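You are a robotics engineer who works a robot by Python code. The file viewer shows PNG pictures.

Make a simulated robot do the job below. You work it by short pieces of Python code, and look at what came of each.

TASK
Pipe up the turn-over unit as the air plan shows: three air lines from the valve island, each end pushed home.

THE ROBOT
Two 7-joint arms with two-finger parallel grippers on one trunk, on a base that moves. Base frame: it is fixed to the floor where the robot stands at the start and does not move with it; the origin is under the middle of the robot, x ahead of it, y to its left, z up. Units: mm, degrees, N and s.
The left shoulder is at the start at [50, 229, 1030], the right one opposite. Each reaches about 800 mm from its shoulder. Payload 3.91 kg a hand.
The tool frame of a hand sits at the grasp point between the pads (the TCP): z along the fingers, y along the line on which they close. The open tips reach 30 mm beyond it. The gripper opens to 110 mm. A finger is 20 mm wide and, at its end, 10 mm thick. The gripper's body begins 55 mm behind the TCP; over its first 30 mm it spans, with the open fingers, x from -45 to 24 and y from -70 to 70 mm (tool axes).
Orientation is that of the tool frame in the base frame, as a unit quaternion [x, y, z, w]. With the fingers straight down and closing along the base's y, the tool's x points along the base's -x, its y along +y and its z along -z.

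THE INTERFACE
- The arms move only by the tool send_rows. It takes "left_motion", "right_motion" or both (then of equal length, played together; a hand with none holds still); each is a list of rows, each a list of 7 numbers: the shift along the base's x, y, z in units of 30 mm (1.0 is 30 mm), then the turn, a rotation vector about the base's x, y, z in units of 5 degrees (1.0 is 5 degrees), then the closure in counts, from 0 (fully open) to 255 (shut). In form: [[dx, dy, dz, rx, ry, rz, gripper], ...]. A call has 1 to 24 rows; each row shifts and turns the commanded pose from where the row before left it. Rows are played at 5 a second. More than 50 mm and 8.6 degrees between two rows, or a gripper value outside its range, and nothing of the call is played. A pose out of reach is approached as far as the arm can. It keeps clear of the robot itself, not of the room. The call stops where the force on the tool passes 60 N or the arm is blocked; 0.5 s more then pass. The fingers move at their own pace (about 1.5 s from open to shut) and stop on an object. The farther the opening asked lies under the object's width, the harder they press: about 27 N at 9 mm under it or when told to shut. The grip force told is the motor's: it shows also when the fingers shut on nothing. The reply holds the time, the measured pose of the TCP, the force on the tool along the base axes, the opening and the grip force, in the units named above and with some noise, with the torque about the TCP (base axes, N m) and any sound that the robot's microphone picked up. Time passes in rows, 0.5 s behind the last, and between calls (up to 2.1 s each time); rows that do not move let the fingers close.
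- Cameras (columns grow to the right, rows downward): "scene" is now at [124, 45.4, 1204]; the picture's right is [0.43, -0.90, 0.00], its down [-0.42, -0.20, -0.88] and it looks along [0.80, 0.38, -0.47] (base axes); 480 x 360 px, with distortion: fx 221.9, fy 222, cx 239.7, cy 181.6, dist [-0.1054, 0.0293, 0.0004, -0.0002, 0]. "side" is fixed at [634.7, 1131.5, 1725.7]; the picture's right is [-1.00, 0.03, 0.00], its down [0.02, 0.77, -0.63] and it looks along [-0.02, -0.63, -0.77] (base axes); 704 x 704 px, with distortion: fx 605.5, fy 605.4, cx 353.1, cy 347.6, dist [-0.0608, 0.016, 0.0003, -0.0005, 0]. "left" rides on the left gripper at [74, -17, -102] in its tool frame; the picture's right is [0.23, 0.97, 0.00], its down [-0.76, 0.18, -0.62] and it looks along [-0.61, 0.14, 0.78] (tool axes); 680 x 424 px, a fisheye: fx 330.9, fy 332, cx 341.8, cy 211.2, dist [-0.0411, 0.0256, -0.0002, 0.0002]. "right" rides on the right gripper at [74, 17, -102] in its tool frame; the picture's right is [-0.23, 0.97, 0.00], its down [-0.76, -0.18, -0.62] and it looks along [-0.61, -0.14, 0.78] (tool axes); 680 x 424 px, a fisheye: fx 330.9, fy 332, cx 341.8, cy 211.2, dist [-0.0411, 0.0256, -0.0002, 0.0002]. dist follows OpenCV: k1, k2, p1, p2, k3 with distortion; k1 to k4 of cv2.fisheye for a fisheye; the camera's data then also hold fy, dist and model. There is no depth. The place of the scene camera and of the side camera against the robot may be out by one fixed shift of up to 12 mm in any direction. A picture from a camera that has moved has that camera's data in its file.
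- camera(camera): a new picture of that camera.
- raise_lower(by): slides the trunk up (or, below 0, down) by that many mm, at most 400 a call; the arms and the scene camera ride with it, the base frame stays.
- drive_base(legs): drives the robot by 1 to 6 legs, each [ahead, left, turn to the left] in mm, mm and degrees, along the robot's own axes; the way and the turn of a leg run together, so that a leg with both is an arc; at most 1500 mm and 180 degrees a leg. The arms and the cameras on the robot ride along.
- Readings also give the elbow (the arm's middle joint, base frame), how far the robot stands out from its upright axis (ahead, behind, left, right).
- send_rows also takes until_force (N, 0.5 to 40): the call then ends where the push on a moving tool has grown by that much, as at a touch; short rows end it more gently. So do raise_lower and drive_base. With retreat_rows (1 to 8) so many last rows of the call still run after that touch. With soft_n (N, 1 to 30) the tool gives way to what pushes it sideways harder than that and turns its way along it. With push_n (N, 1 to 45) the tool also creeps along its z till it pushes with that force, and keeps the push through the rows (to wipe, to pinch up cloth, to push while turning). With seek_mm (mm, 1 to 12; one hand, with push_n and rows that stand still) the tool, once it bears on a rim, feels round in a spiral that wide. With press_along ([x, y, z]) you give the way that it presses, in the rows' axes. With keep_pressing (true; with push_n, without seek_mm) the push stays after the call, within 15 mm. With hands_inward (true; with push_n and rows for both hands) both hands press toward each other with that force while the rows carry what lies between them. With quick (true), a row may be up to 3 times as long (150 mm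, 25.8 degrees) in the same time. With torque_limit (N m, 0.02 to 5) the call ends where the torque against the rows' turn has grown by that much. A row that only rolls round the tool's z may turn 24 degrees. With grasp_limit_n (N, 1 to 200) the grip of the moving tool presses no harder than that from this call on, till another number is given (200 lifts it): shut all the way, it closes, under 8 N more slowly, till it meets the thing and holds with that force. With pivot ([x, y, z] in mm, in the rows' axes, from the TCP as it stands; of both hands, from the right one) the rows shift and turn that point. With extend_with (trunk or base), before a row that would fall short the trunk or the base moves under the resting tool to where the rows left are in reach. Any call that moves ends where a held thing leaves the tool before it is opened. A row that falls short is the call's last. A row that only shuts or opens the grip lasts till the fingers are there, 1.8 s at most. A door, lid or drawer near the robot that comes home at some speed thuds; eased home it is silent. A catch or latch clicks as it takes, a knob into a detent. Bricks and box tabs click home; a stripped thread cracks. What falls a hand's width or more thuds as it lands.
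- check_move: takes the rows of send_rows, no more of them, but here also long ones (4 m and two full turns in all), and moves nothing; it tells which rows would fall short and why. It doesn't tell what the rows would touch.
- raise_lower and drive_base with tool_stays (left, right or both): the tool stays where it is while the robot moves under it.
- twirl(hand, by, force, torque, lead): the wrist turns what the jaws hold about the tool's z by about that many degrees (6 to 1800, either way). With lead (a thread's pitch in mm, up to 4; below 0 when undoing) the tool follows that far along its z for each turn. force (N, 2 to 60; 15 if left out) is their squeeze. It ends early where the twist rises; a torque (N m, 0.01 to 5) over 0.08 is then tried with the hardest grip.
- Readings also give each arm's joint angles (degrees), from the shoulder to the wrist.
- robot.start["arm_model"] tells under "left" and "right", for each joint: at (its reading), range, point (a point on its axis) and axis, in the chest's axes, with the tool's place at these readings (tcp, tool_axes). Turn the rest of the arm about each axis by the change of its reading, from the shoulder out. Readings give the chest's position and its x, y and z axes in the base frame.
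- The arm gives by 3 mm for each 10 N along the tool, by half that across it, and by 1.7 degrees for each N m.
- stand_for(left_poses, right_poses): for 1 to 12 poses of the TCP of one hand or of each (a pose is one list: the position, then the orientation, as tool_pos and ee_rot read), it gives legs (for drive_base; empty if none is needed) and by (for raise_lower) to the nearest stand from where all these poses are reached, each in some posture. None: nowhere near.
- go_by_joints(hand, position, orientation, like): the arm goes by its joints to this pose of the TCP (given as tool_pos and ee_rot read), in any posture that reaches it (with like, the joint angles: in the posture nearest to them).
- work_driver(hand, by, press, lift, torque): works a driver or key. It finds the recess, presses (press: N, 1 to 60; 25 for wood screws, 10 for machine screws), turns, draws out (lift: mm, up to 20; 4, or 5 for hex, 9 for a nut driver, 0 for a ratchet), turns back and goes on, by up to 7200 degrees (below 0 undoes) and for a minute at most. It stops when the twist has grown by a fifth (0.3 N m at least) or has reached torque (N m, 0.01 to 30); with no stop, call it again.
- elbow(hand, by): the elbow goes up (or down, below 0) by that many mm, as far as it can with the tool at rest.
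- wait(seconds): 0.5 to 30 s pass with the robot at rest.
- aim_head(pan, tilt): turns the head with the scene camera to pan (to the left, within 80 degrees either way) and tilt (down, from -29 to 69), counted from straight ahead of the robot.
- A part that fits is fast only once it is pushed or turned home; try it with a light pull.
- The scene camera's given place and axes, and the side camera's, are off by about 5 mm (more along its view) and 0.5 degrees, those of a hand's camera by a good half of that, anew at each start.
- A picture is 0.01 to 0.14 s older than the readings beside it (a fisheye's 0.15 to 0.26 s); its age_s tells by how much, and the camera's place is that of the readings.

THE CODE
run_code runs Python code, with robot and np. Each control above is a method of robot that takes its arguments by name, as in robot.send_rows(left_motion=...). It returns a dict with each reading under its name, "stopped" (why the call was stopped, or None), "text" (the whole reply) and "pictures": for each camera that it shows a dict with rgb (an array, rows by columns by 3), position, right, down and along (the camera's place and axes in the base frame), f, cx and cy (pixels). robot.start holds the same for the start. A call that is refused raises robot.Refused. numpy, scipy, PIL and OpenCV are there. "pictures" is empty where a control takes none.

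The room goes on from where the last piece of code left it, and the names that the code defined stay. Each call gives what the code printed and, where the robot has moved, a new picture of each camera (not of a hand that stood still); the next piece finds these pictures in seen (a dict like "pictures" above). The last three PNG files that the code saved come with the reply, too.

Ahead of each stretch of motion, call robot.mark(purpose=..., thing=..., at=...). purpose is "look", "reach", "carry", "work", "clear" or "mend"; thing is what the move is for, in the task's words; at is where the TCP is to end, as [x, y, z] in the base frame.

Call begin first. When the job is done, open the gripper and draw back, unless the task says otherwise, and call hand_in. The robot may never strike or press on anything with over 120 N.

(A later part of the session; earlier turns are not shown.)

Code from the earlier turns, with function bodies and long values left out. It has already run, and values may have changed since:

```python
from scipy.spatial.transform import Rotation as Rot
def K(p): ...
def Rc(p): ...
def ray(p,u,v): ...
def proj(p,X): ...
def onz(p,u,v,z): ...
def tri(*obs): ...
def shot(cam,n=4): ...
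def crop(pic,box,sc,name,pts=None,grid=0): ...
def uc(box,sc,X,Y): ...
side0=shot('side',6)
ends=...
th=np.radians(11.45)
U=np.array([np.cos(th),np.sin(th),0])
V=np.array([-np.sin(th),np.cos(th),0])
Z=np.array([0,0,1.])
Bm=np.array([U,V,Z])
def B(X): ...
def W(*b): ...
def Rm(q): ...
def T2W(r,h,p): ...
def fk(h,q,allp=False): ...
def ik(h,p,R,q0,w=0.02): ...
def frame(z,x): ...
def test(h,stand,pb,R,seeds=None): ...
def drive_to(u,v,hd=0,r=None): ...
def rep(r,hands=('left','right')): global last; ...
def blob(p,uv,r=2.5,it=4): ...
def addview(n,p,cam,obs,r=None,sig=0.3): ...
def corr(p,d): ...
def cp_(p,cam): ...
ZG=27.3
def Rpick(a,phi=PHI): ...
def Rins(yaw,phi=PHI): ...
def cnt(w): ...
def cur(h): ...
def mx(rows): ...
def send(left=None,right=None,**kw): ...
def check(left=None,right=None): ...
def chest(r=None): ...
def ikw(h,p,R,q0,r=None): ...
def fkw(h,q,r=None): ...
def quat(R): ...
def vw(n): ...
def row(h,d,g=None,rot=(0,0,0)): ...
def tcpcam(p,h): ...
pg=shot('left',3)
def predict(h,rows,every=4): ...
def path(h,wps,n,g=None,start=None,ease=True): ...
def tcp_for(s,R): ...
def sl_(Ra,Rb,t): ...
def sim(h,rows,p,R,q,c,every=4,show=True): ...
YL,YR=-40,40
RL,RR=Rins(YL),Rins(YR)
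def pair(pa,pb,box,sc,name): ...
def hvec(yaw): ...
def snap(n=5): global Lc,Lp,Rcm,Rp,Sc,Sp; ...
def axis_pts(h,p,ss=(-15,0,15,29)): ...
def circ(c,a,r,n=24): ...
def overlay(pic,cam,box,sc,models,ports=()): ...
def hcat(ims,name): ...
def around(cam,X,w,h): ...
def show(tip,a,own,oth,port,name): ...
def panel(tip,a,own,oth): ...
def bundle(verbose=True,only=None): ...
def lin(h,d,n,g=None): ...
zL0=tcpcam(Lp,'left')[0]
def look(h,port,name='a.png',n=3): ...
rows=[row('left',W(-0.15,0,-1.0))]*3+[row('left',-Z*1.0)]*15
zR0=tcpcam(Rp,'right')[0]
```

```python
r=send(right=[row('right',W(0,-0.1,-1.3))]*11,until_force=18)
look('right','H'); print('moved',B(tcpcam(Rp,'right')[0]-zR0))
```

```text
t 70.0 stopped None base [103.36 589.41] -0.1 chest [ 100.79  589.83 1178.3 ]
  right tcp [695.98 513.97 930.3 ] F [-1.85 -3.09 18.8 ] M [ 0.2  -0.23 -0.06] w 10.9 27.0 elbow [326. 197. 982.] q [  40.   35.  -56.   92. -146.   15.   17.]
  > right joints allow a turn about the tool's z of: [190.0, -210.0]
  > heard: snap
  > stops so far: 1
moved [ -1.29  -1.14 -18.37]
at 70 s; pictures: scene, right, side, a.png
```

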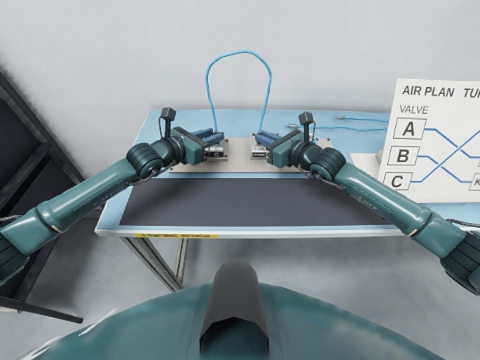

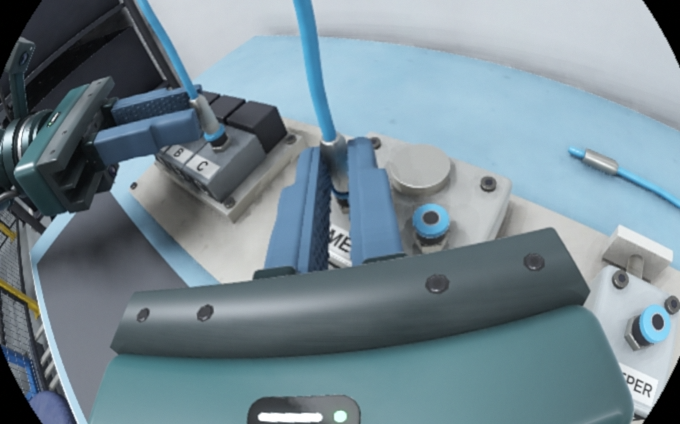

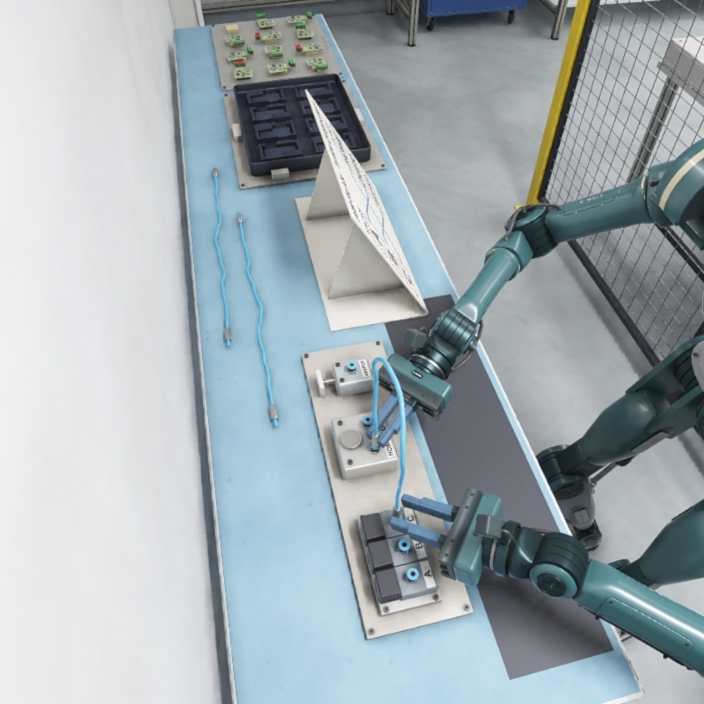

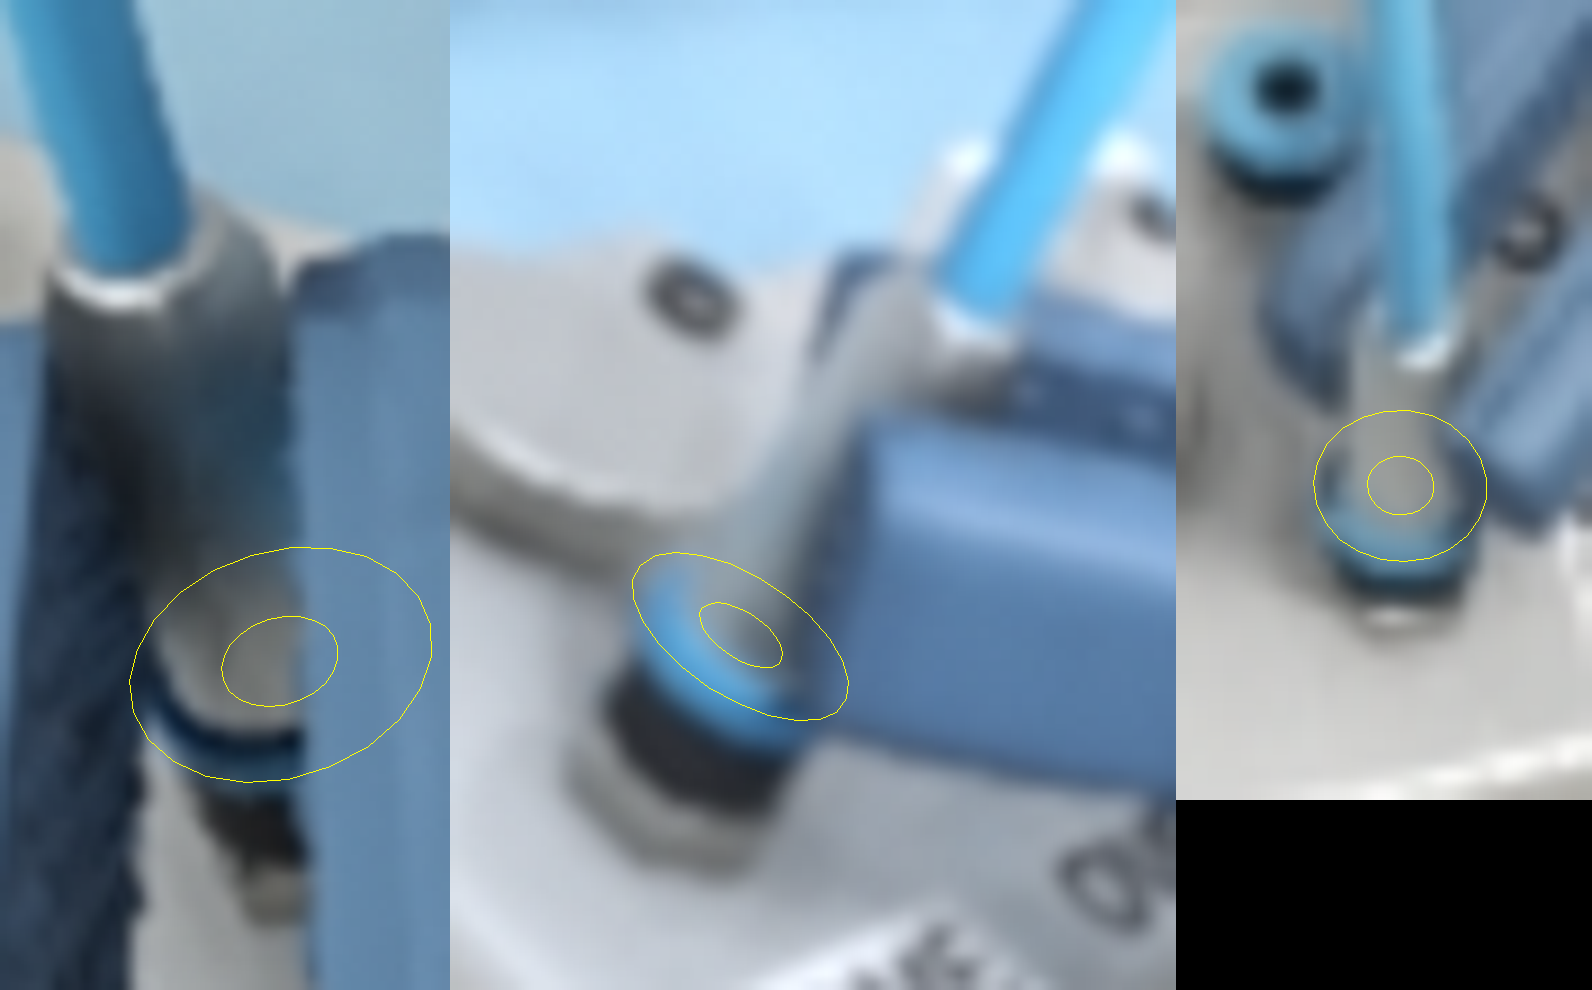

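```python
r=send(right=lin('right',Z*18,6)+[row('right',[0,0,0])]*2)
F=r['right_force'][2]
if F<-3 and r['right_tool_pos'][2]<935:
    robot.mark(purpose='clear',thing='first air line, HOME end',at=cur('right')[0].tolist())
    send(right=lin('right',Z*F/1.4,2)+[row('right',[0,0,0],cnt(26))])
look('right','H')
sc2=shot('scene',3)
crop(Sp,(340,330,440,560),6,'b.png',grid=10); crop(sc2,(170,30,310,180),8,'c.png',grid=10)
```

```text
t 71.7 stopped None base [103.36 589.41] -0.1 chest [ 103.01  590.71 1177.7 ]
  right tcp [697.08 513.34 931.4 ] F [ 0.92  0.53 -8.7 ] M [-0.11  0.09  0.01] w 10.9 27.4 elbow [330. 196. 985.] q [  41.   35.  -57.   93. -145.   18.   18.]
  > left_mean force: [0.27, -0.11, 0.09]
  > right_mean force: [0.77, 0.54, -6.67]
  > right joints allow a turn about the tool's z of: [180.0, -210.0]
  > stops so far: 1
t 73.4 stopped None base [103.36 589.41] -0.1 chest [ 103.05  589.88 1179.7 ]
  right tcp [696.29 514.01 926.5 ] F [ 0.72 -0.45 -0.3 ] M [ 0.01 -0.    0.  ] w 25.9 0.1 elbow [329. 197. 986.] q [  40.   35.  -56.   92. -145.   17.   17.]
  > right joints allow a turn about the tool's z of: [190.0, -210.0]
  > stops so far: 1
at 73 s; pictures: scene, right, side, a.png, b.png, c.png
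```

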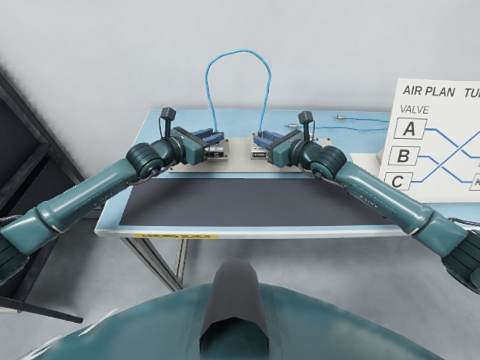

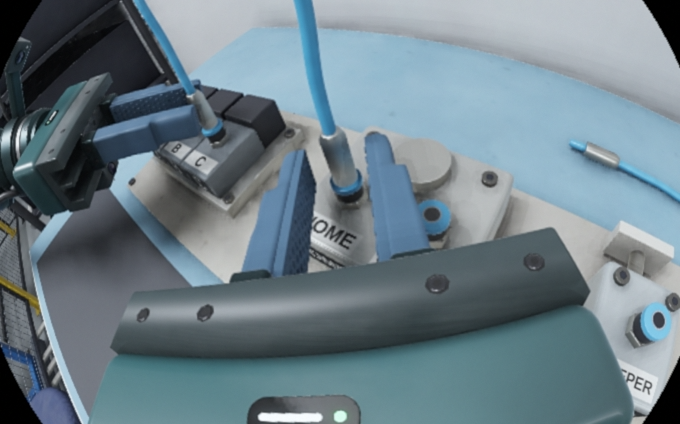

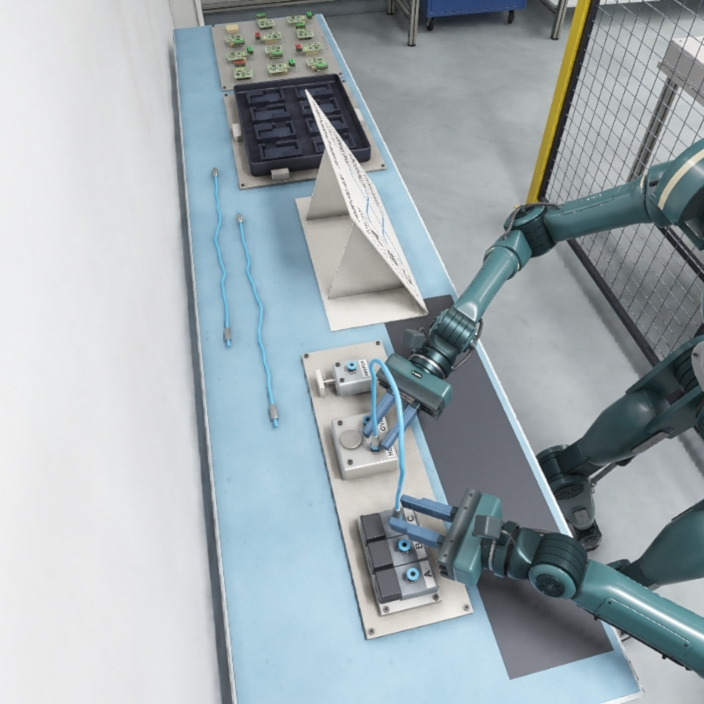

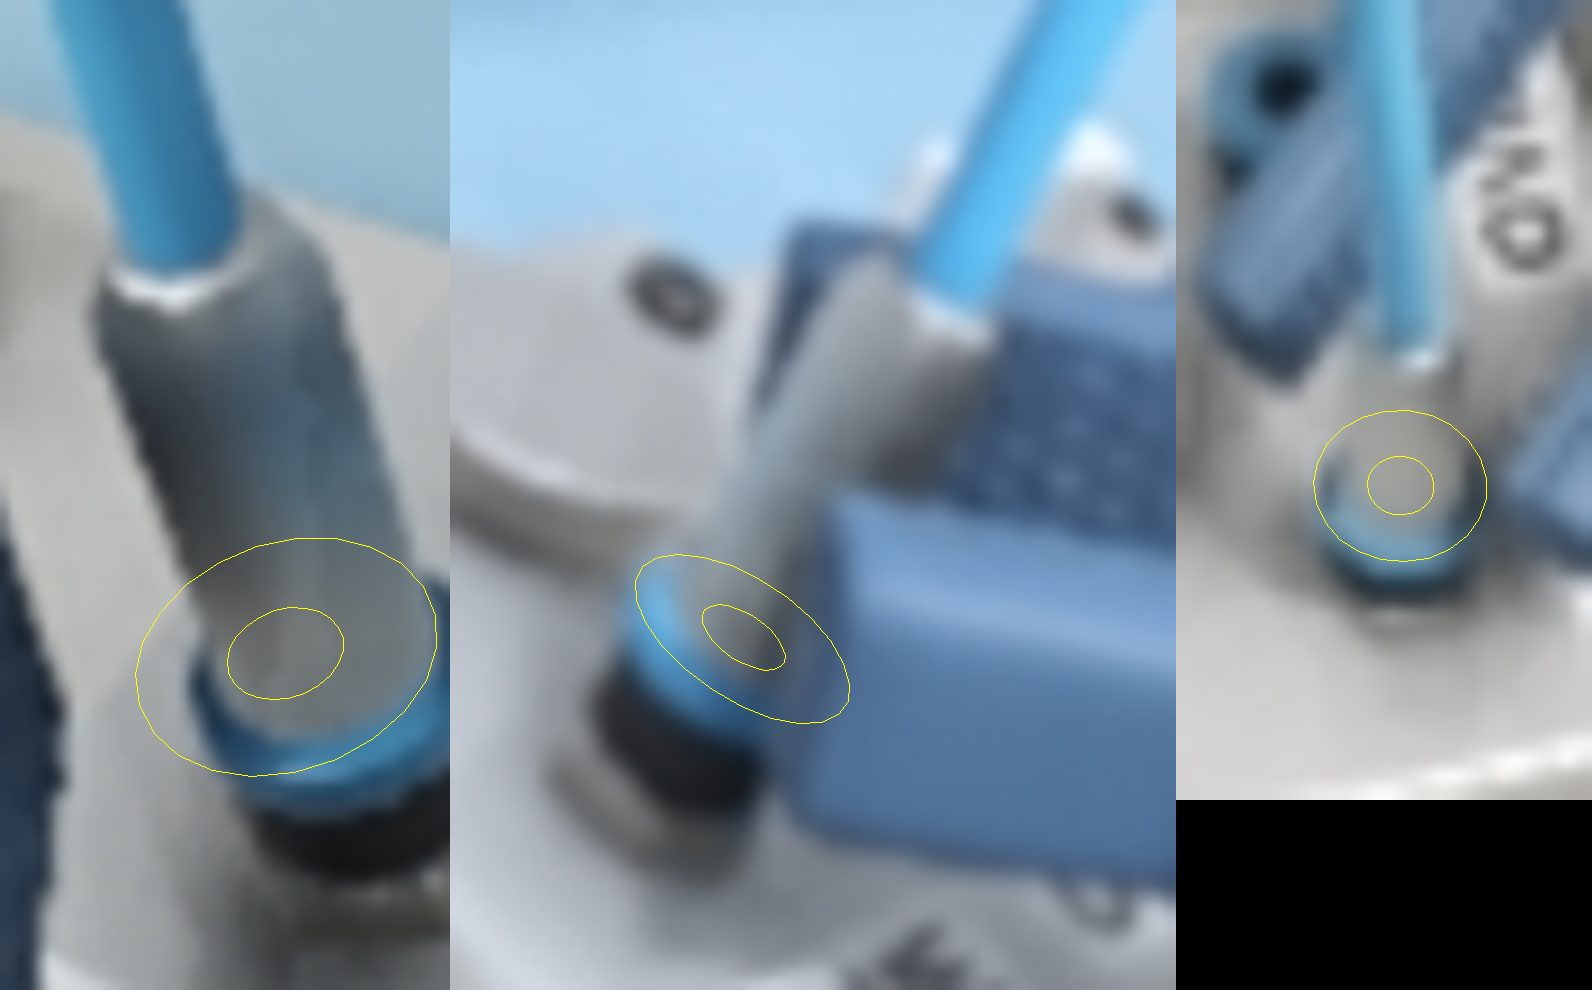

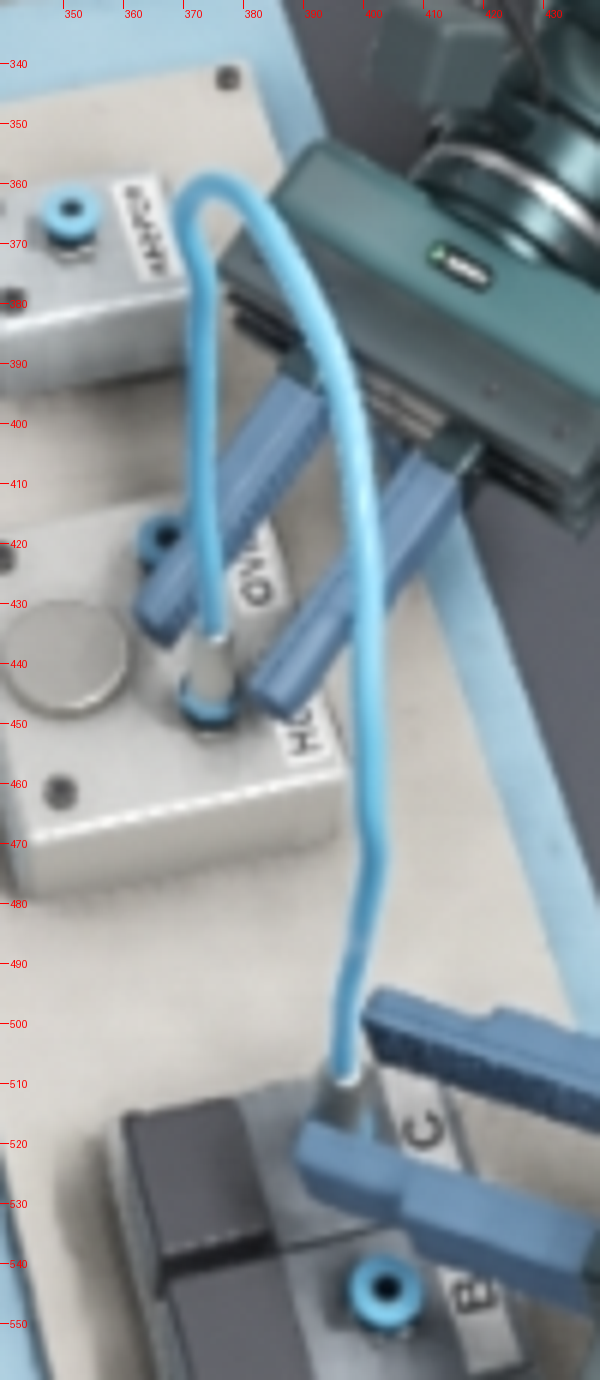

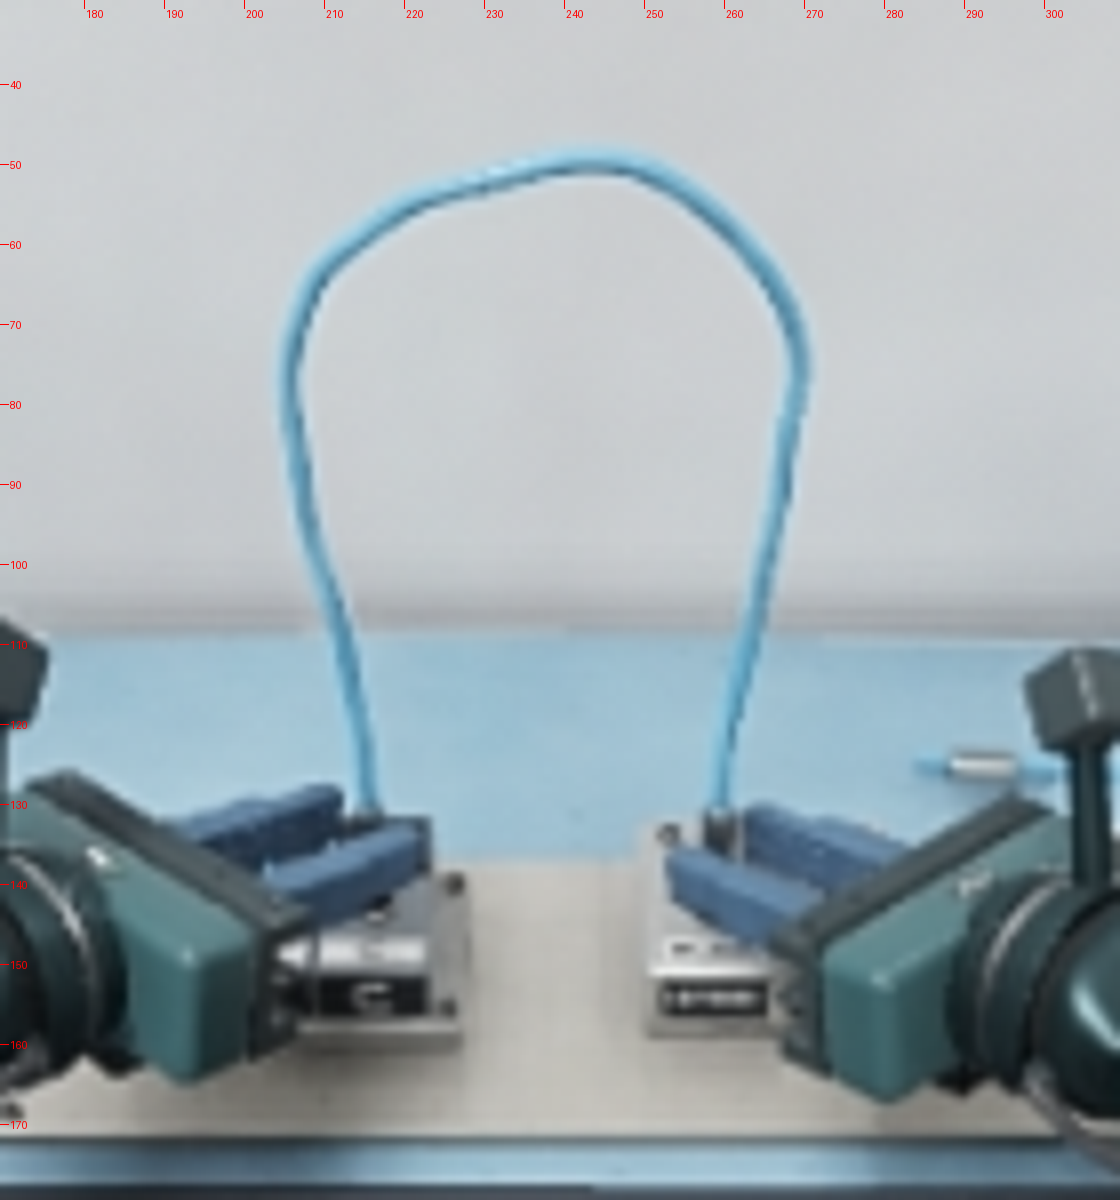

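```python
c2=cp_(sc2,'scene'); sd=vw('sd')
def onu(p,uv,u):
    o,d=ray(p,*uv); return o+d*(u-o@U)/(d@U)
print('arch',[B(onu(c2,q,716)).round().tolist() for q in [(205.5,77),(210,63),(243,49.5),(262,61),(269.5,75)]])
# wall: junction of wall and skirting top, two views
l1=vw('l1'); c0=vw('c0')
def plane_uz(p,uv):
    o,d=ray(p,*uv); return np.array([o@U,o[2]]),np.array([d@U,d[2]])
for name,q1,q2 in [('top',[(360,102.3),(400,111.7)],[(100,241.2),(120,246.8)]),('foot',[(360,93.5),(400,103)],[(100,251.8),(120,257)])]:
    for a_,b_ in zip(q1,q2):
        o1,d1=plane_uz(l1,a_);o2,d2=plane_uz(c0,b_); t=np.linalg.solve(np.c_[d1,-d2],o2-o1); print(name,o1+d1*t[0], 'foot z=0:',o1+d1*(-o1[1]/d1[1]),o2+d2*(-o2[1]/d2[1]))
E2={k:np.array([onz(sd,*q,856) for q in v]) for k,v in ends.items()}
for k in('2a','2b','3a','3b'): print(k,B(E2[k]).round(1).tolist())
print('sign corner',B(tri((sd,352,219),(c0,207,103.5))[0]),'bench back',B(onz(sd,228,650,850)),B(onz(sd,209,420,850)))
crop(side0,(195,400,240,440),20,'a.png',grid=5)
```

```text
arch [[716.0, 664.0, 1089.0], [716.0, 651.0, 1120.0], [716.0, 580.0, 1148.0], [716.0, 539.0, 1125.0], [716.0, 519.0, 1094.0]]
top [986.87 120.29] foot z=0: [1027.45    0.  ] [1081.68    0.  ]
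top [988.16 113.47] foot z=0: [1026.36    0.  ] [1077.17    0.  ]
foot [981.38  11.16] foot z=0: [984.82   0.  ] [989.32   0.  ]
foot [977.96  18.44] foot z=0: [983.63   0.  ] [991.11   0.  ]
2a [[861.0, 430.6, 856.0], [860.8, 415.5, 856.0], [860.2, 384.5, 856.0]]
2b [[861.2, -157.7, 856.0], [860.6, -146.4, 856.0], [860.5, -115.4, 856.0]]
3a [[920.5, 238.3, 856.0], [919.8, 222.3, 856.0], [919.2, 191.9, 856.0]]
3b [[899.6, -349.9, 856.0], [899.7, -338.9, 856.0], [900.5, -306.8, 856.0]]
sign corner [ 685.87  243.35 1113.23] bench back [974.22 758.82 850.  ] [968.47 388.77 850.  ]
at 73 s; pictures: a.png
```

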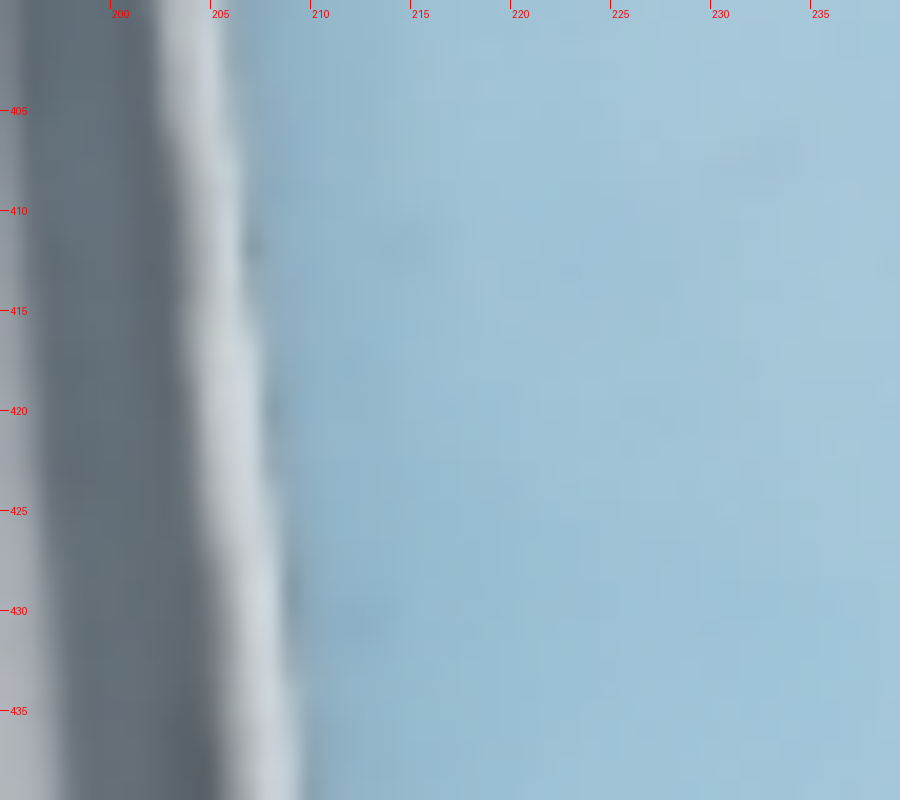

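```python
a2=E2['2a'][0]-E2['2a'][2]; a2/=np.linalg.norm(a2); R2a=Rpick(a2); s2=W(860.5,400,856); g2=s2-R2a[:,2]*ZG
pl,Rl=cur('left'); pr,Rr_=cur('right'); RpR=Rpick(-V)
bu,bv=B([*last['robot x, y, heading'][:2],0])[:2]
SU,SV=292,190
off=W(SU-bu,SV-bv,0)
L=path('left',[(pl-hvec(YL)*45+Z*14,None,.22),(W(625,745,1005),sl_(Rl,R2a,.5),.6),(W(812,395,1005)-off,R2a)],22,cnt(28))
Rr=path('right',[(pr-hvec(YR)*45+Z*14,None,.22),(W(600,430,1060),sl_(Rr_,RpR,.5),.6),(W(567,330,1185),RpR)],22,cnt(28))
print(mx(L),mx(Rr))
c=np.array(last['chest position'])
sL_=sim('left',L,pl,Rl,np.array(last['left_joint angles']),c,3); sR_=sim('right',Rr,pr,Rr_,np.array(last['right_joint angles']),c,3)
p,R,q=sL_; rows=path('left',[(g2,R2a)],6,start=(p+off,R)); s_=sim('left',rows,p+off,R,q,c+off,2)
p,R,q=s_; rows=path('left',[(g2+Z*190,R2a)],6,start=(p,R)); s_=sim('left',rows,p,R,q,c+off,2)
print(robot.check_move(left_motion=L,right_motion=Rr)['text'])
```

```text
(np.float64(14.0), np.float64(7.5)) (np.float64(25.2), np.float64(7.5))
left 3 tcp [679. 685. 941.] elbow [ 316. 1005.  991.] wrist [538. 803. 990.] [  38.   40.  -54.   98. -144.   18.   17.] 0.0
left 6 tcp [660. 702. 951.] elbow [ 301. 1026. 1001.] wrist [ 520.  820. 1003.] [  37.   45.  -53.  104. -143.   19.   18.] 0.0
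left 9 tcp [640. 721. 977.] elbow [ 325. 1053. 1069.] wrist [ 529.  833. 1083.] [  55.   52.  -64.  109. -118.   38.    0.] 0.0
left 12 tcp [ 626.  740. 1003.] elbow [ 353. 1046. 1108.] wrist [ 550.  824. 1156.] [  68.   50.  -66.  106. -104.   63.  -13.] 0.0
left 15 tcp [ 624.  760. 1005.] elbow [ 384. 1022. 1132.] wrist [ 581.  801. 1185.] [  77.   44.  -71.   99. -101.   82.  -23.] 0.0
left 18 tcp [ 624.  777. 1005.] elbow [ 407.  996. 1151.] wrist [ 605.  773. 1194.] [  82.   38.  -77.   92. -101.   96.  -32.] 0.0
left 21 tcp [ 623.  791. 1005.] elbow [ 421.  975. 1163.] wrist [ 620.  751. 1191.] [  86.   34.  -82.   87. -103.  105.  -39.] 0.0
left 22 tcp [ 623.  794. 1005.] elbow [ 424.  970. 1165.] wrist [ 623.  745. 1189.] [  86.   33.  -83.   85. -103.  106.  -40.] 0.0
right 3 tcp [682. 502. 930.] elbow [317. 184. 985.] wrist [541. 385. 980.] [  38.   38.  -55.   96. -146.   18.   18.] 0.0
right 6 tcp [661. 484. 941.] elbow [302. 161. 994.] wrist [521. 367. 994.] [  36.   43.  -53.  103. -145.   19.   19.] 0.0
right 9 tcp [633. 463. 982.] elbow [ 323.  126. 1068.] wrist [ 521.  352. 1088.] [  54.   52.  -63.  111. -120.   40.    3.] 0.0
right 12 tcp [ 605.  438. 1045.] elbow [ 348.  126. 1122.] wrist [ 529.  355. 1198.] [  71.   52.  -63.  111. -102.   69.   -9.] 0.0
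right 15 tcp [ 587.  405. 1098.] elbow [ 374.  143. 1167.] wrist [ 544.  364. 1278.] [ 85.  48. -64. 105. -92.  94. -19.] 0.0
right 18 tcp [ 575.  369. 1143.] elbow [ 388.  159. 1205.] wrist [ 557.  373. 1332.] [ 94.  44. -68.  98. -89. 113. -29.] 0.0
right 21 tcp [ 568.  338. 1177.] elbow [ 374.  164. 1274.] wrist [ 565.  378. 1363.] [113.  43. -89.  92. -81. 115. -40.] 0.0
right 22 tcp [ 567.  330. 1185.] elbow [ 369.  167. 1291.] wrist [ 567.  379. 1368.] [118.  42. -94.  91. -79. 115. -43.] 0.0
left 2 tcp [826. 394. 969.] elbow [ 617.  561. 1150.] wrist [ 826.  345. 1152.] [  83.   31.  -85.   81. -106.  102.  -42.] 0.0
left 4 tcp [846. 394. 919.] elbow [ 622.  544. 1129.] wrist [ 845.  344. 1102.] [  79.   27.  -87.   73. -109.   96.  -46.] 0.0
left 6 tcp [860. 393. 882.] elbow [ 626.  527. 1113.] wrist [ 860.  344. 1066.] [  77.   24.  -88.   65. -111.   91.  -48.] 0.0
left 2 tcp [860. 393. 939.] elbow [ 628.  534. 1139.] wrist [ 860.  344. 1122.] [  82.   25.  -86.   69. -108.   97.  -48.] 0.0
left 4 tcp [ 860.  393. 1016.] elbow [ 630.  536. 1175.] wrist [ 860.  344. 1200.] [  89.   26.  -84.   70. -105.  105.  -49.] 0.0
left 6 tcp [ 860.  393. 1072.] elbow [ 631.  531. 1202.] wrist [ 860.  344. 1256.] [  94.   25.  -82.   68. -102.  110.  -51.] 0.0
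every row is in reach
at 73 s; pictures: scene, side
```

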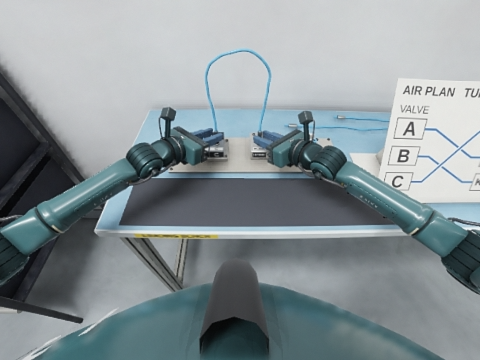

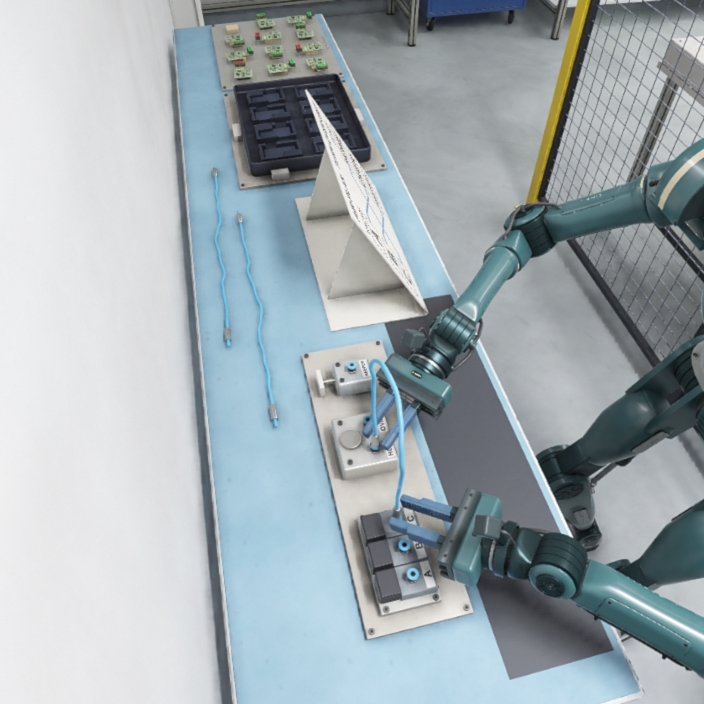

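```python
SU,SV=290,130
off=W(SU-bu,SV-bv,70)
L=path('left',[(pl-hvec(YL)*45+Z*14,None,.22),(W(625,765,985),sl_(Rl,R2a,.5),.6),(W(808,430,1050)-off,R2a)],22,cnt(28))
Rr=path('right',[(pr-hvec(YR)*45+Z*14,None,.22),(W(605,430,1030),sl_(Rr_,RpR,.5),.6),(W(575,320,1115),RpR)],22,cnt(28))
print(mx(L),mx(Rr))
sL_=sim('left',L,pl,Rl,np.array(last['left_joint angles']),c,6); sR_=sim('right',Rr,pr,Rr_,np.array(last['right_joint angles']),c,6)
p,R,q=sL_; rows=path('left',[(g2,R2a)],6,start=(p+off,R)); s_=sim('left',rows,p+off,R,q,c+off,2)
p,R,q=s_; rows=path('left',[(g2+Z*160,R2a)],6,start=(p,R)); s_=sim('left',rows,p,R,q,c+off,3)
ck=robot.check_move(left_motion=L,right_motion=Rr)['text']; print(ck)
if 'every row' in ck:
    robot.mark(purpose='clear',thing='first air line',at=(W(808,430,1050)-off).tolist())
    send(L,Rr)
```

```text
(np.float64(15.2), np.float64(7.5)) (np.float64(19.9), np.float64(7.5))
left 6 tcp [660. 702. 951.] elbow [ 301. 1026. 1002.] wrist [ 520.  820. 1003.] [  37.   45.  -53.  104. -143.   19.   18.] 0.0
left 12 tcp [626. 756. 984.] elbow [ 342. 1054. 1104.] wrist [ 550.  840. 1136.] [  66.   53.  -67.  106. -104.   60.  -16.] 0.0
left 18 tcp [622. 840. 984.] elbow [ 376. 1032. 1143.] wrist [ 603.  836. 1173.] [  79.   47.  -76.   93. -102.   93.  -39.] 0.0
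left 22 tcp [621. 889. 980.] elbow [ 384. 1025. 1154.] wrist [ 621.  840. 1164.] [  83.   45.  -82.   88. -107.  102.  -51.] 0.0
right 6 tcp [661. 484. 941.] elbow [302. 161. 994.] wrist [521. 367. 994.] [  36.   43.  -53.  103. -145.   19.   19.] 0.0
right 12 tcp [ 610.  438. 1020.] elbow [ 346.  127. 1113.] wrist [ 533.  355. 1172.] [  69.   52.  -65.  111. -104.   66.  -10.] 0.0
right 18 tcp [ 582.  364. 1087.] elbow [ 381.  150. 1180.] wrist [ 564.  368. 1277.] [ 88.  46. -70. 100. -93. 106. -30.] 0.0
right 22 tcp [ 575.  320. 1115.] elbow [ 379.  153. 1226.] wrist [ 575.  369. 1298.] [101.  46. -83.  96. -91. 115. -42.] 0.0
left 2 tcp [ 824.  419. 1000.] elbow [ 582.  549. 1203.] wrist [ 823.  370. 1184.] [  79.   41.  -85.   82. -110.   96.  -51.] 0.0
left 4 tcp [845. 404. 932.] elbow [ 597.  516. 1174.] wrist [ 844.  355. 1116.] [  73.   34.  -87.   70. -113.   89.  -53.] 0.0
left 6 tcp [860. 393. 882.] elbow [ 607.  483. 1151.] wrist [ 860.  344. 1066.] [  70.   27.  -88.   59. -115.   83.  -56.] 0.0
left 3 tcp [860. 393. 962.] elbow [ 608.  503. 1187.] wrist [ 860.  344. 1146.] [  76.   31.  -86.   67. -112.   92.  -54.] 0.0
left 6 tcp [ 860.  393. 1042.] elbow [ 610.  511. 1222.] wrist [ 860.  344. 1226.] [  84.   33.  -83.   71. -108.  100.  -55.] 0.0
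every row is in reach
t 78.3 stopped None base [103.36 589.41] -0.1 chest [ 102.54  589.88 1176.4 ]
  left tcp [622.49 889.63 981.2 ] F [ 0.12  0.08 -0.7 ] M [ 0.01 -0.02  0.03] w 28.3 0.0 elbow [ 384. 1030. 1169.] q [  87.   45.  -88.   87. -103.  100.  -50.]
  right tcp [ 574.27  321.09 1117.9 ] F [-0.51  0.51 -0.5 ] M [-0.02 -0.01 -0.01] w 28.6 0.1 elbow [ 373.  154. 1246.] q [107.  46. -91.  95. -87. 112. -42.]
  > left joints allow a turn about the tool's z of: [120.0, -230.0]
  > right joints allow a turn about the tool's z of: [210.0, -130.0]
  > stops so far: 1
at 78 s; pictures: scene, right, left, side
```

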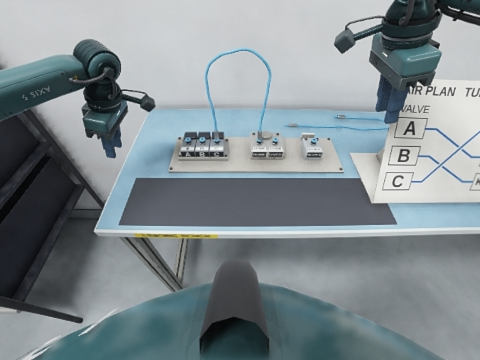

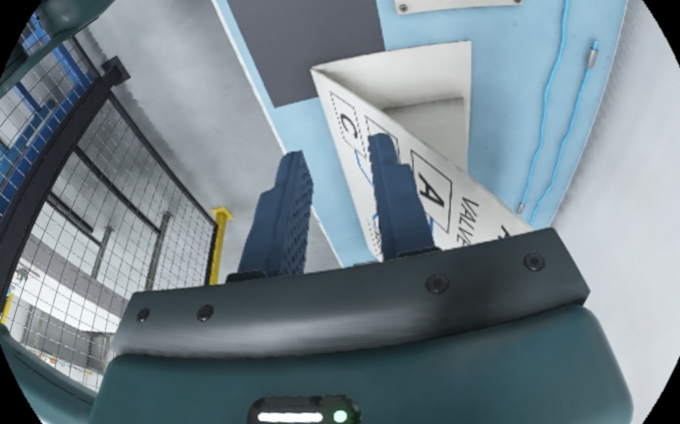

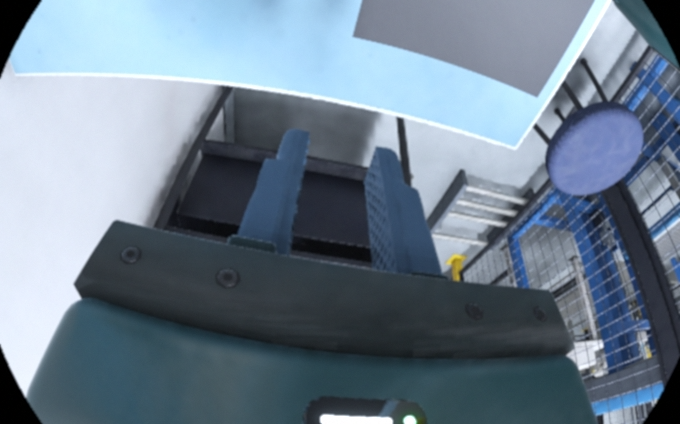

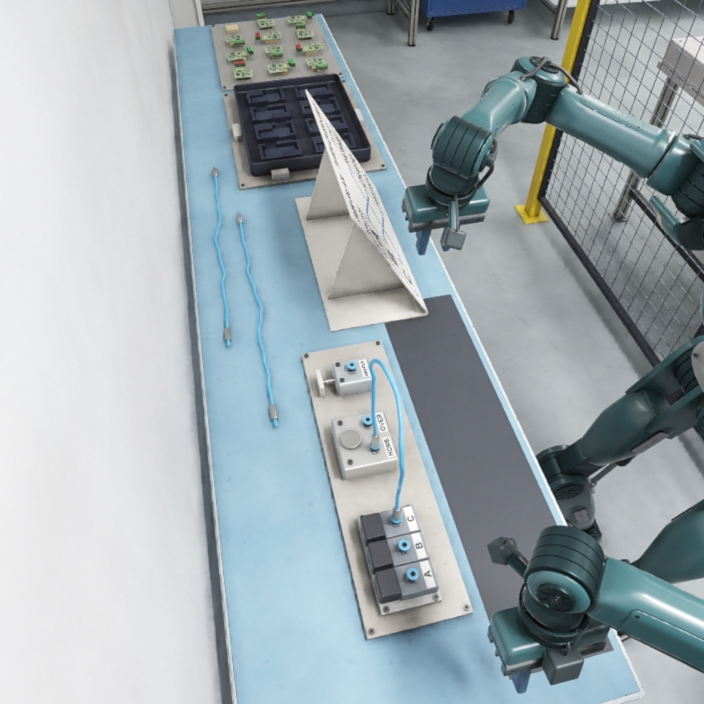

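```python
robot.mark(purpose='reach',thing='second air line, left end',at=g2.tolist())
rep(robot.raise_lower(by=72))
def legs_to(pts):
    x,y,h=last['robot x, y, heading']; p=np.array([x,y]); out=[]
    for u,v,hd in pts:
        t=W(u,v,0)[:2]; dh=np.degrees(th)+hd-h; a=np.radians(h+dh/2); d=t-p
        out.append([float(d[0]*np.cos(a)+d[1]*np.sin(a)),float(-d[0]*np.sin(a)+d[1]*np.cos(a)),float(dh)]); p=t; h+=dh
    return out
rep(robot.drive_base(legs=legs_to([(100,155,0),(SU,SV,0)])))
```

```text
t 79.7 stopped None base [103.36 589.41] -0.1 chest [ 102.78  590.04 1252.2 ]
  left tcp [ 621.27  888.66 1051.5 ] F [-0.45  0.3   0.  ] M [-0.02 -0.01 -0.01] w 28.3 0.1 elbow [ 385. 1027. 1237.] q [  87.   45.  -88.   87. -104.   99.  -50.]
  right tcp [ 573.84  319.95 1189.  ] F [-0.22 -0.06  0.5 ] M [ 0.01 -0.01  0.05] w 28.6 0.2 elbow [ 376.  153. 1319.] q [106.  46. -91.  96. -87. 111. -42.]
  > stops so far: 1
t 85.6 stopped None base [289.54 132.36] -0.2 chest [ 288.45  129.52 1251.1 ]
  left tcp [ 808.81  427.24 1051.7 ] F [-0.27  0.67 -0.1 ] M [0.03 0.01 0.  ] w 28.3 0.0 elbow [ 572.  565. 1241.] q [  87.   45.  -88.   87. -104.   99.  -50.]
  right tcp [ 760.65 -139.98 1189.4 ] F [ 0.27 -0.16 -0.2 ] M [ 0.02 -0.01  0.01] w 28.6 0.1 elbow [ 560. -307. 1316.] q [106.  46. -91.  96. -87. 111. -42.]
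  > stops so far: 1
at 86 s; pictures: scene, right, left, side
```

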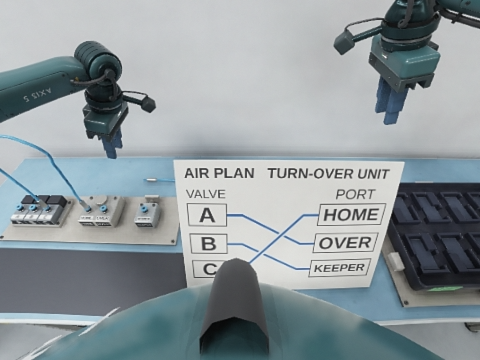

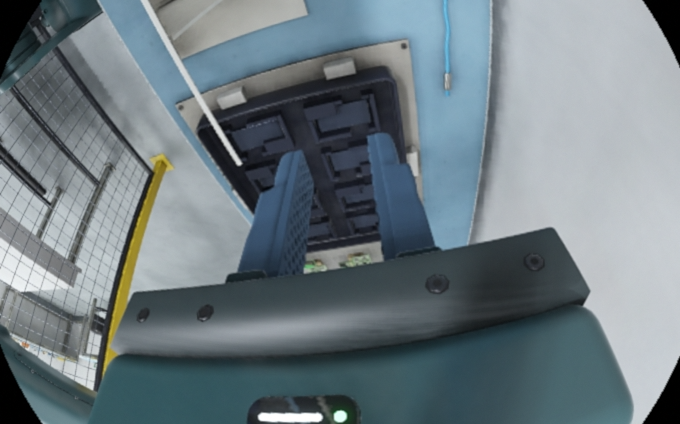

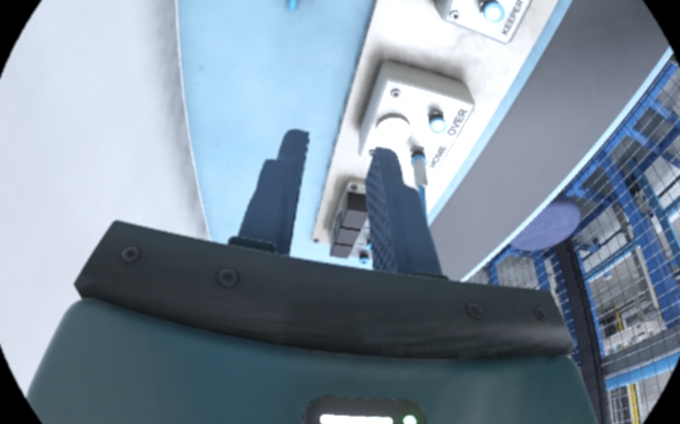

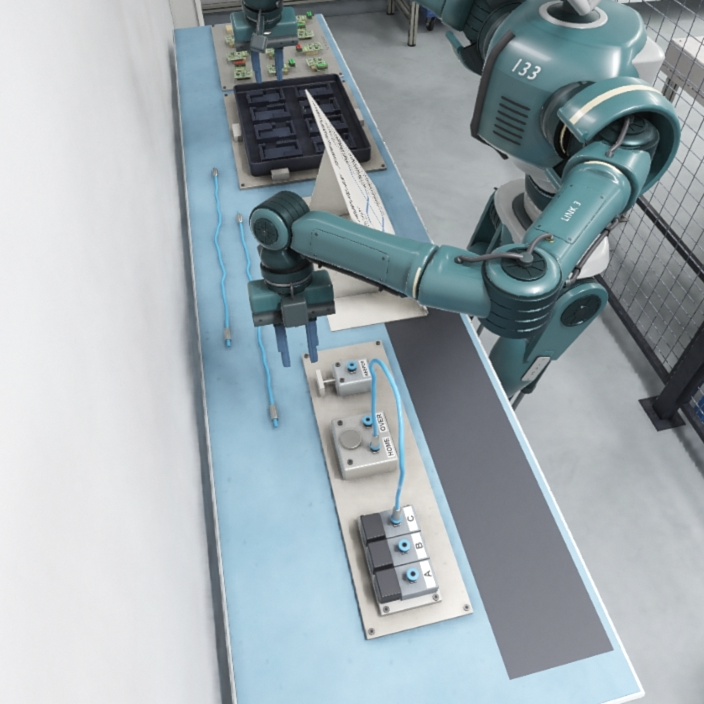

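```python
def est(h,p=None):
    p=p or robot.camera(camera=h)['pictures'][h]
    a,Ra=tcpcam(p,h); b,Rb=cur(h); c_,Rc_,_=fkw(h,last[h+'_joint angles'])
    return (a+b+c_)/3, Rot.from_matrix([Ra,Rb,Rc_]).mean().as_matrix()
st=est('left'); print(B(st[0]))
L=path('left',[(g2+W(-12,8,70),R2a,.6),(g2+Z*13,R2a)],10,start=st)
send(L)
def pregrasp(h,s,a,name='a.png'):
    p=shot(h,3); c_=cp_(p,h); print('tcp',B(est(h,p)[0]))
    crop(p,(262,80,422,215),7,name,grid=10,pts=proj(c_,[s,s+a*15,s-a*15,s+a*29])); return p,c_
p2,c2_=pregrasp('left',s2,a2)
```

```text
[ 808.7   428.3  1051.93]
t 87.9 stopped None base [290.03 132.26] -0.2 chest [ 288.67  129.57 1251.1 ]
  left tcp [860.92 394.35 894.9 ] F [-0.81 -0.45 -0.2 ] M [ 0.02 -0.    0.03] w 28.3 0.0 elbow [ 610.  486. 1167.] q [  73.   28.  -93.   60. -111.   82.  -55.]
  > left joints allow a turn about the tool's z of: [120.0, -230.0]
  > stops so far: 1
tcp [861.12 394.11 895.28]
at 88 s; pictures: scene, left, side, a.png
```

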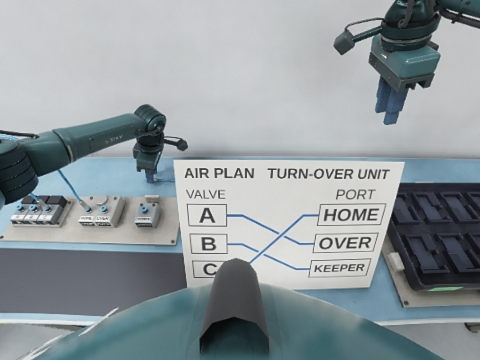

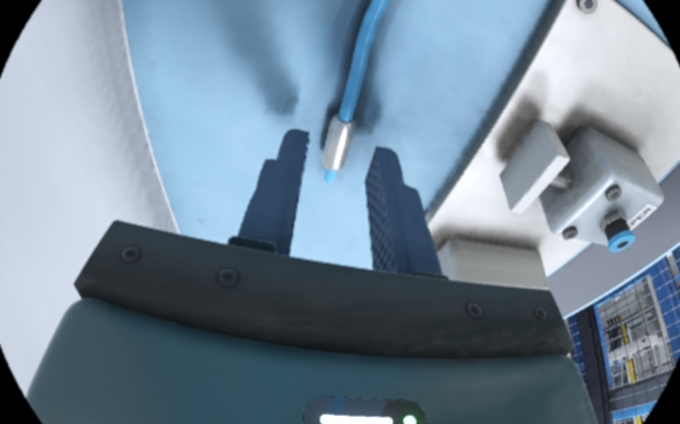

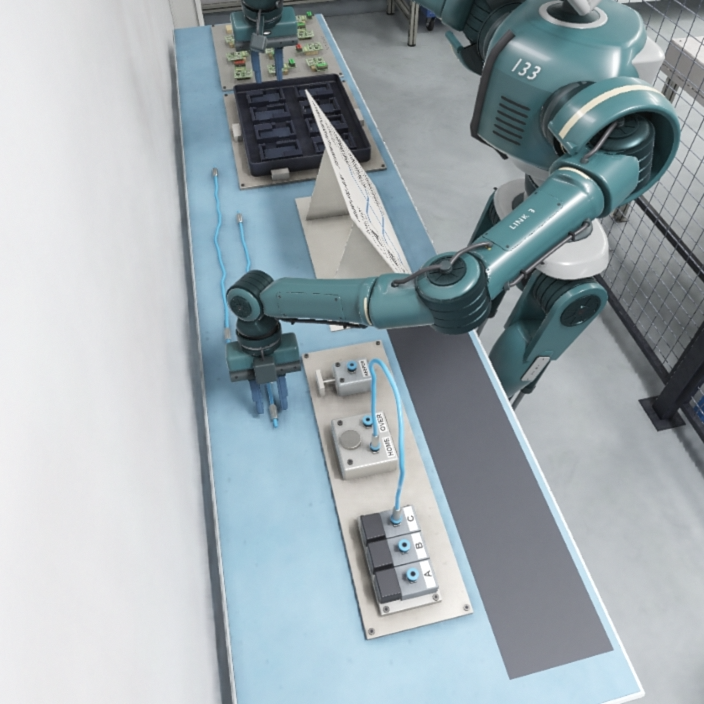

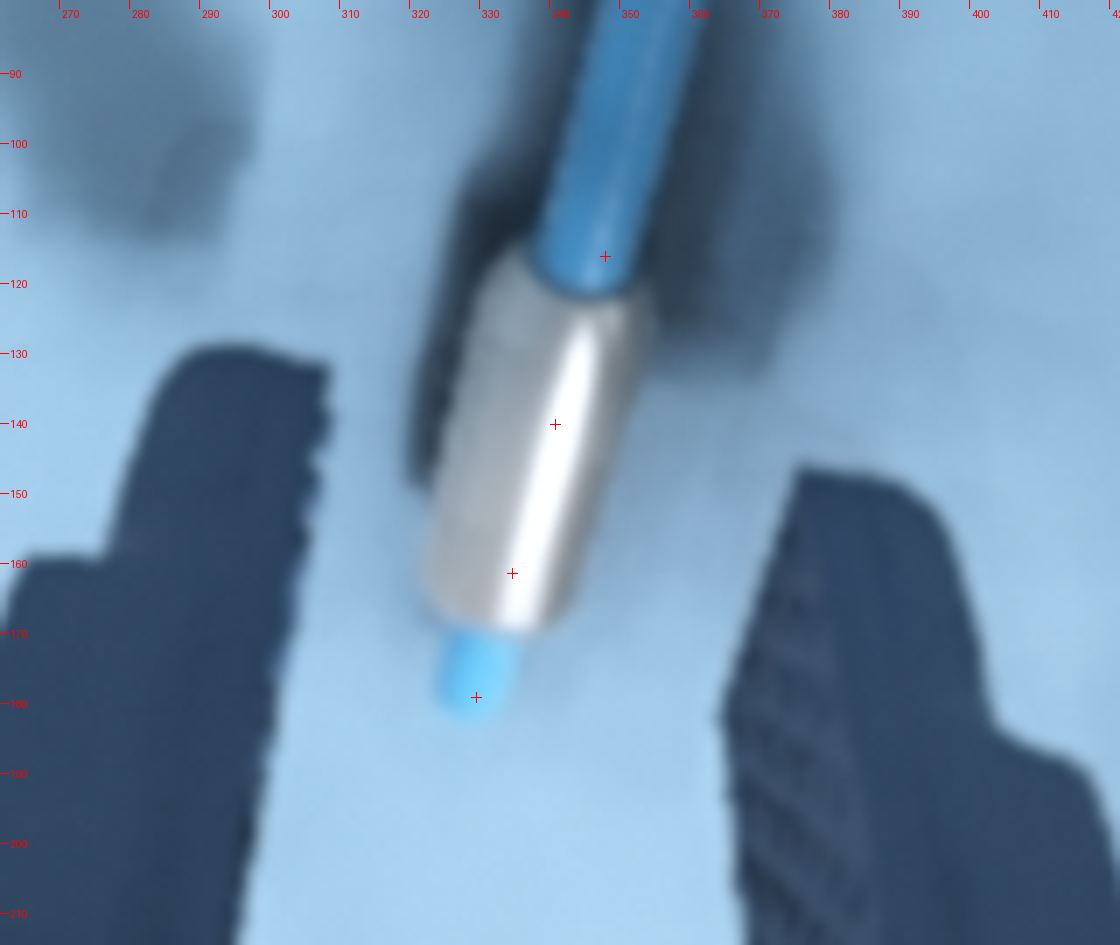

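```python
def grab(h,corr_=(0,0,0),fast=9):
    rows=[row(h,-Z*fast/3+np.array(corr_)/3)]*3+[row(h,-Z*0.8)]*11+[row(h,Z*0.7),row(h,[0,0,0],255)]
    r=send(**{h:rows},until_force=3,retreat_rows=2)
    p=shot(h,3); print(B(est(h,p)[0])); return p
pg2=grab('left',U*0.8)
pair(pg,pg2,(300,110,380,220),8,'a.png')
# width of the gripper body from the side camera
sp2=shot('side',3); crop(sp2,(195,270,320,440),7,'b.png',grid=10,pts=proj(sd,T2W(last,'left',[(x,y,z) for x in(-24,) for y in(-60,60) for z in(-55,-85,-115)])))
```

```text
t 91.9 stopped None base [290.03 132.26] -0.2 chest [ 288.57  129.59 1251.1 ]
  left tcp [860.3  392.33 881.  ] F [-0.31  0.98  0.3 ] M [ 0.    0.   -0.01] w 10.5 27.4 elbow [ 608.  479. 1161.] q [  72.   27.  -93.   58. -111.   80.  -55.]
  > left joints allow a turn about the tool's z of: [120.0, -240.0]
  > a touch in row 13; it went on from row 15
  > stops so far: 1
[860.72 392.29 881.34]
at 92 s; pictures: scene, left, side, a.png, b.png
```

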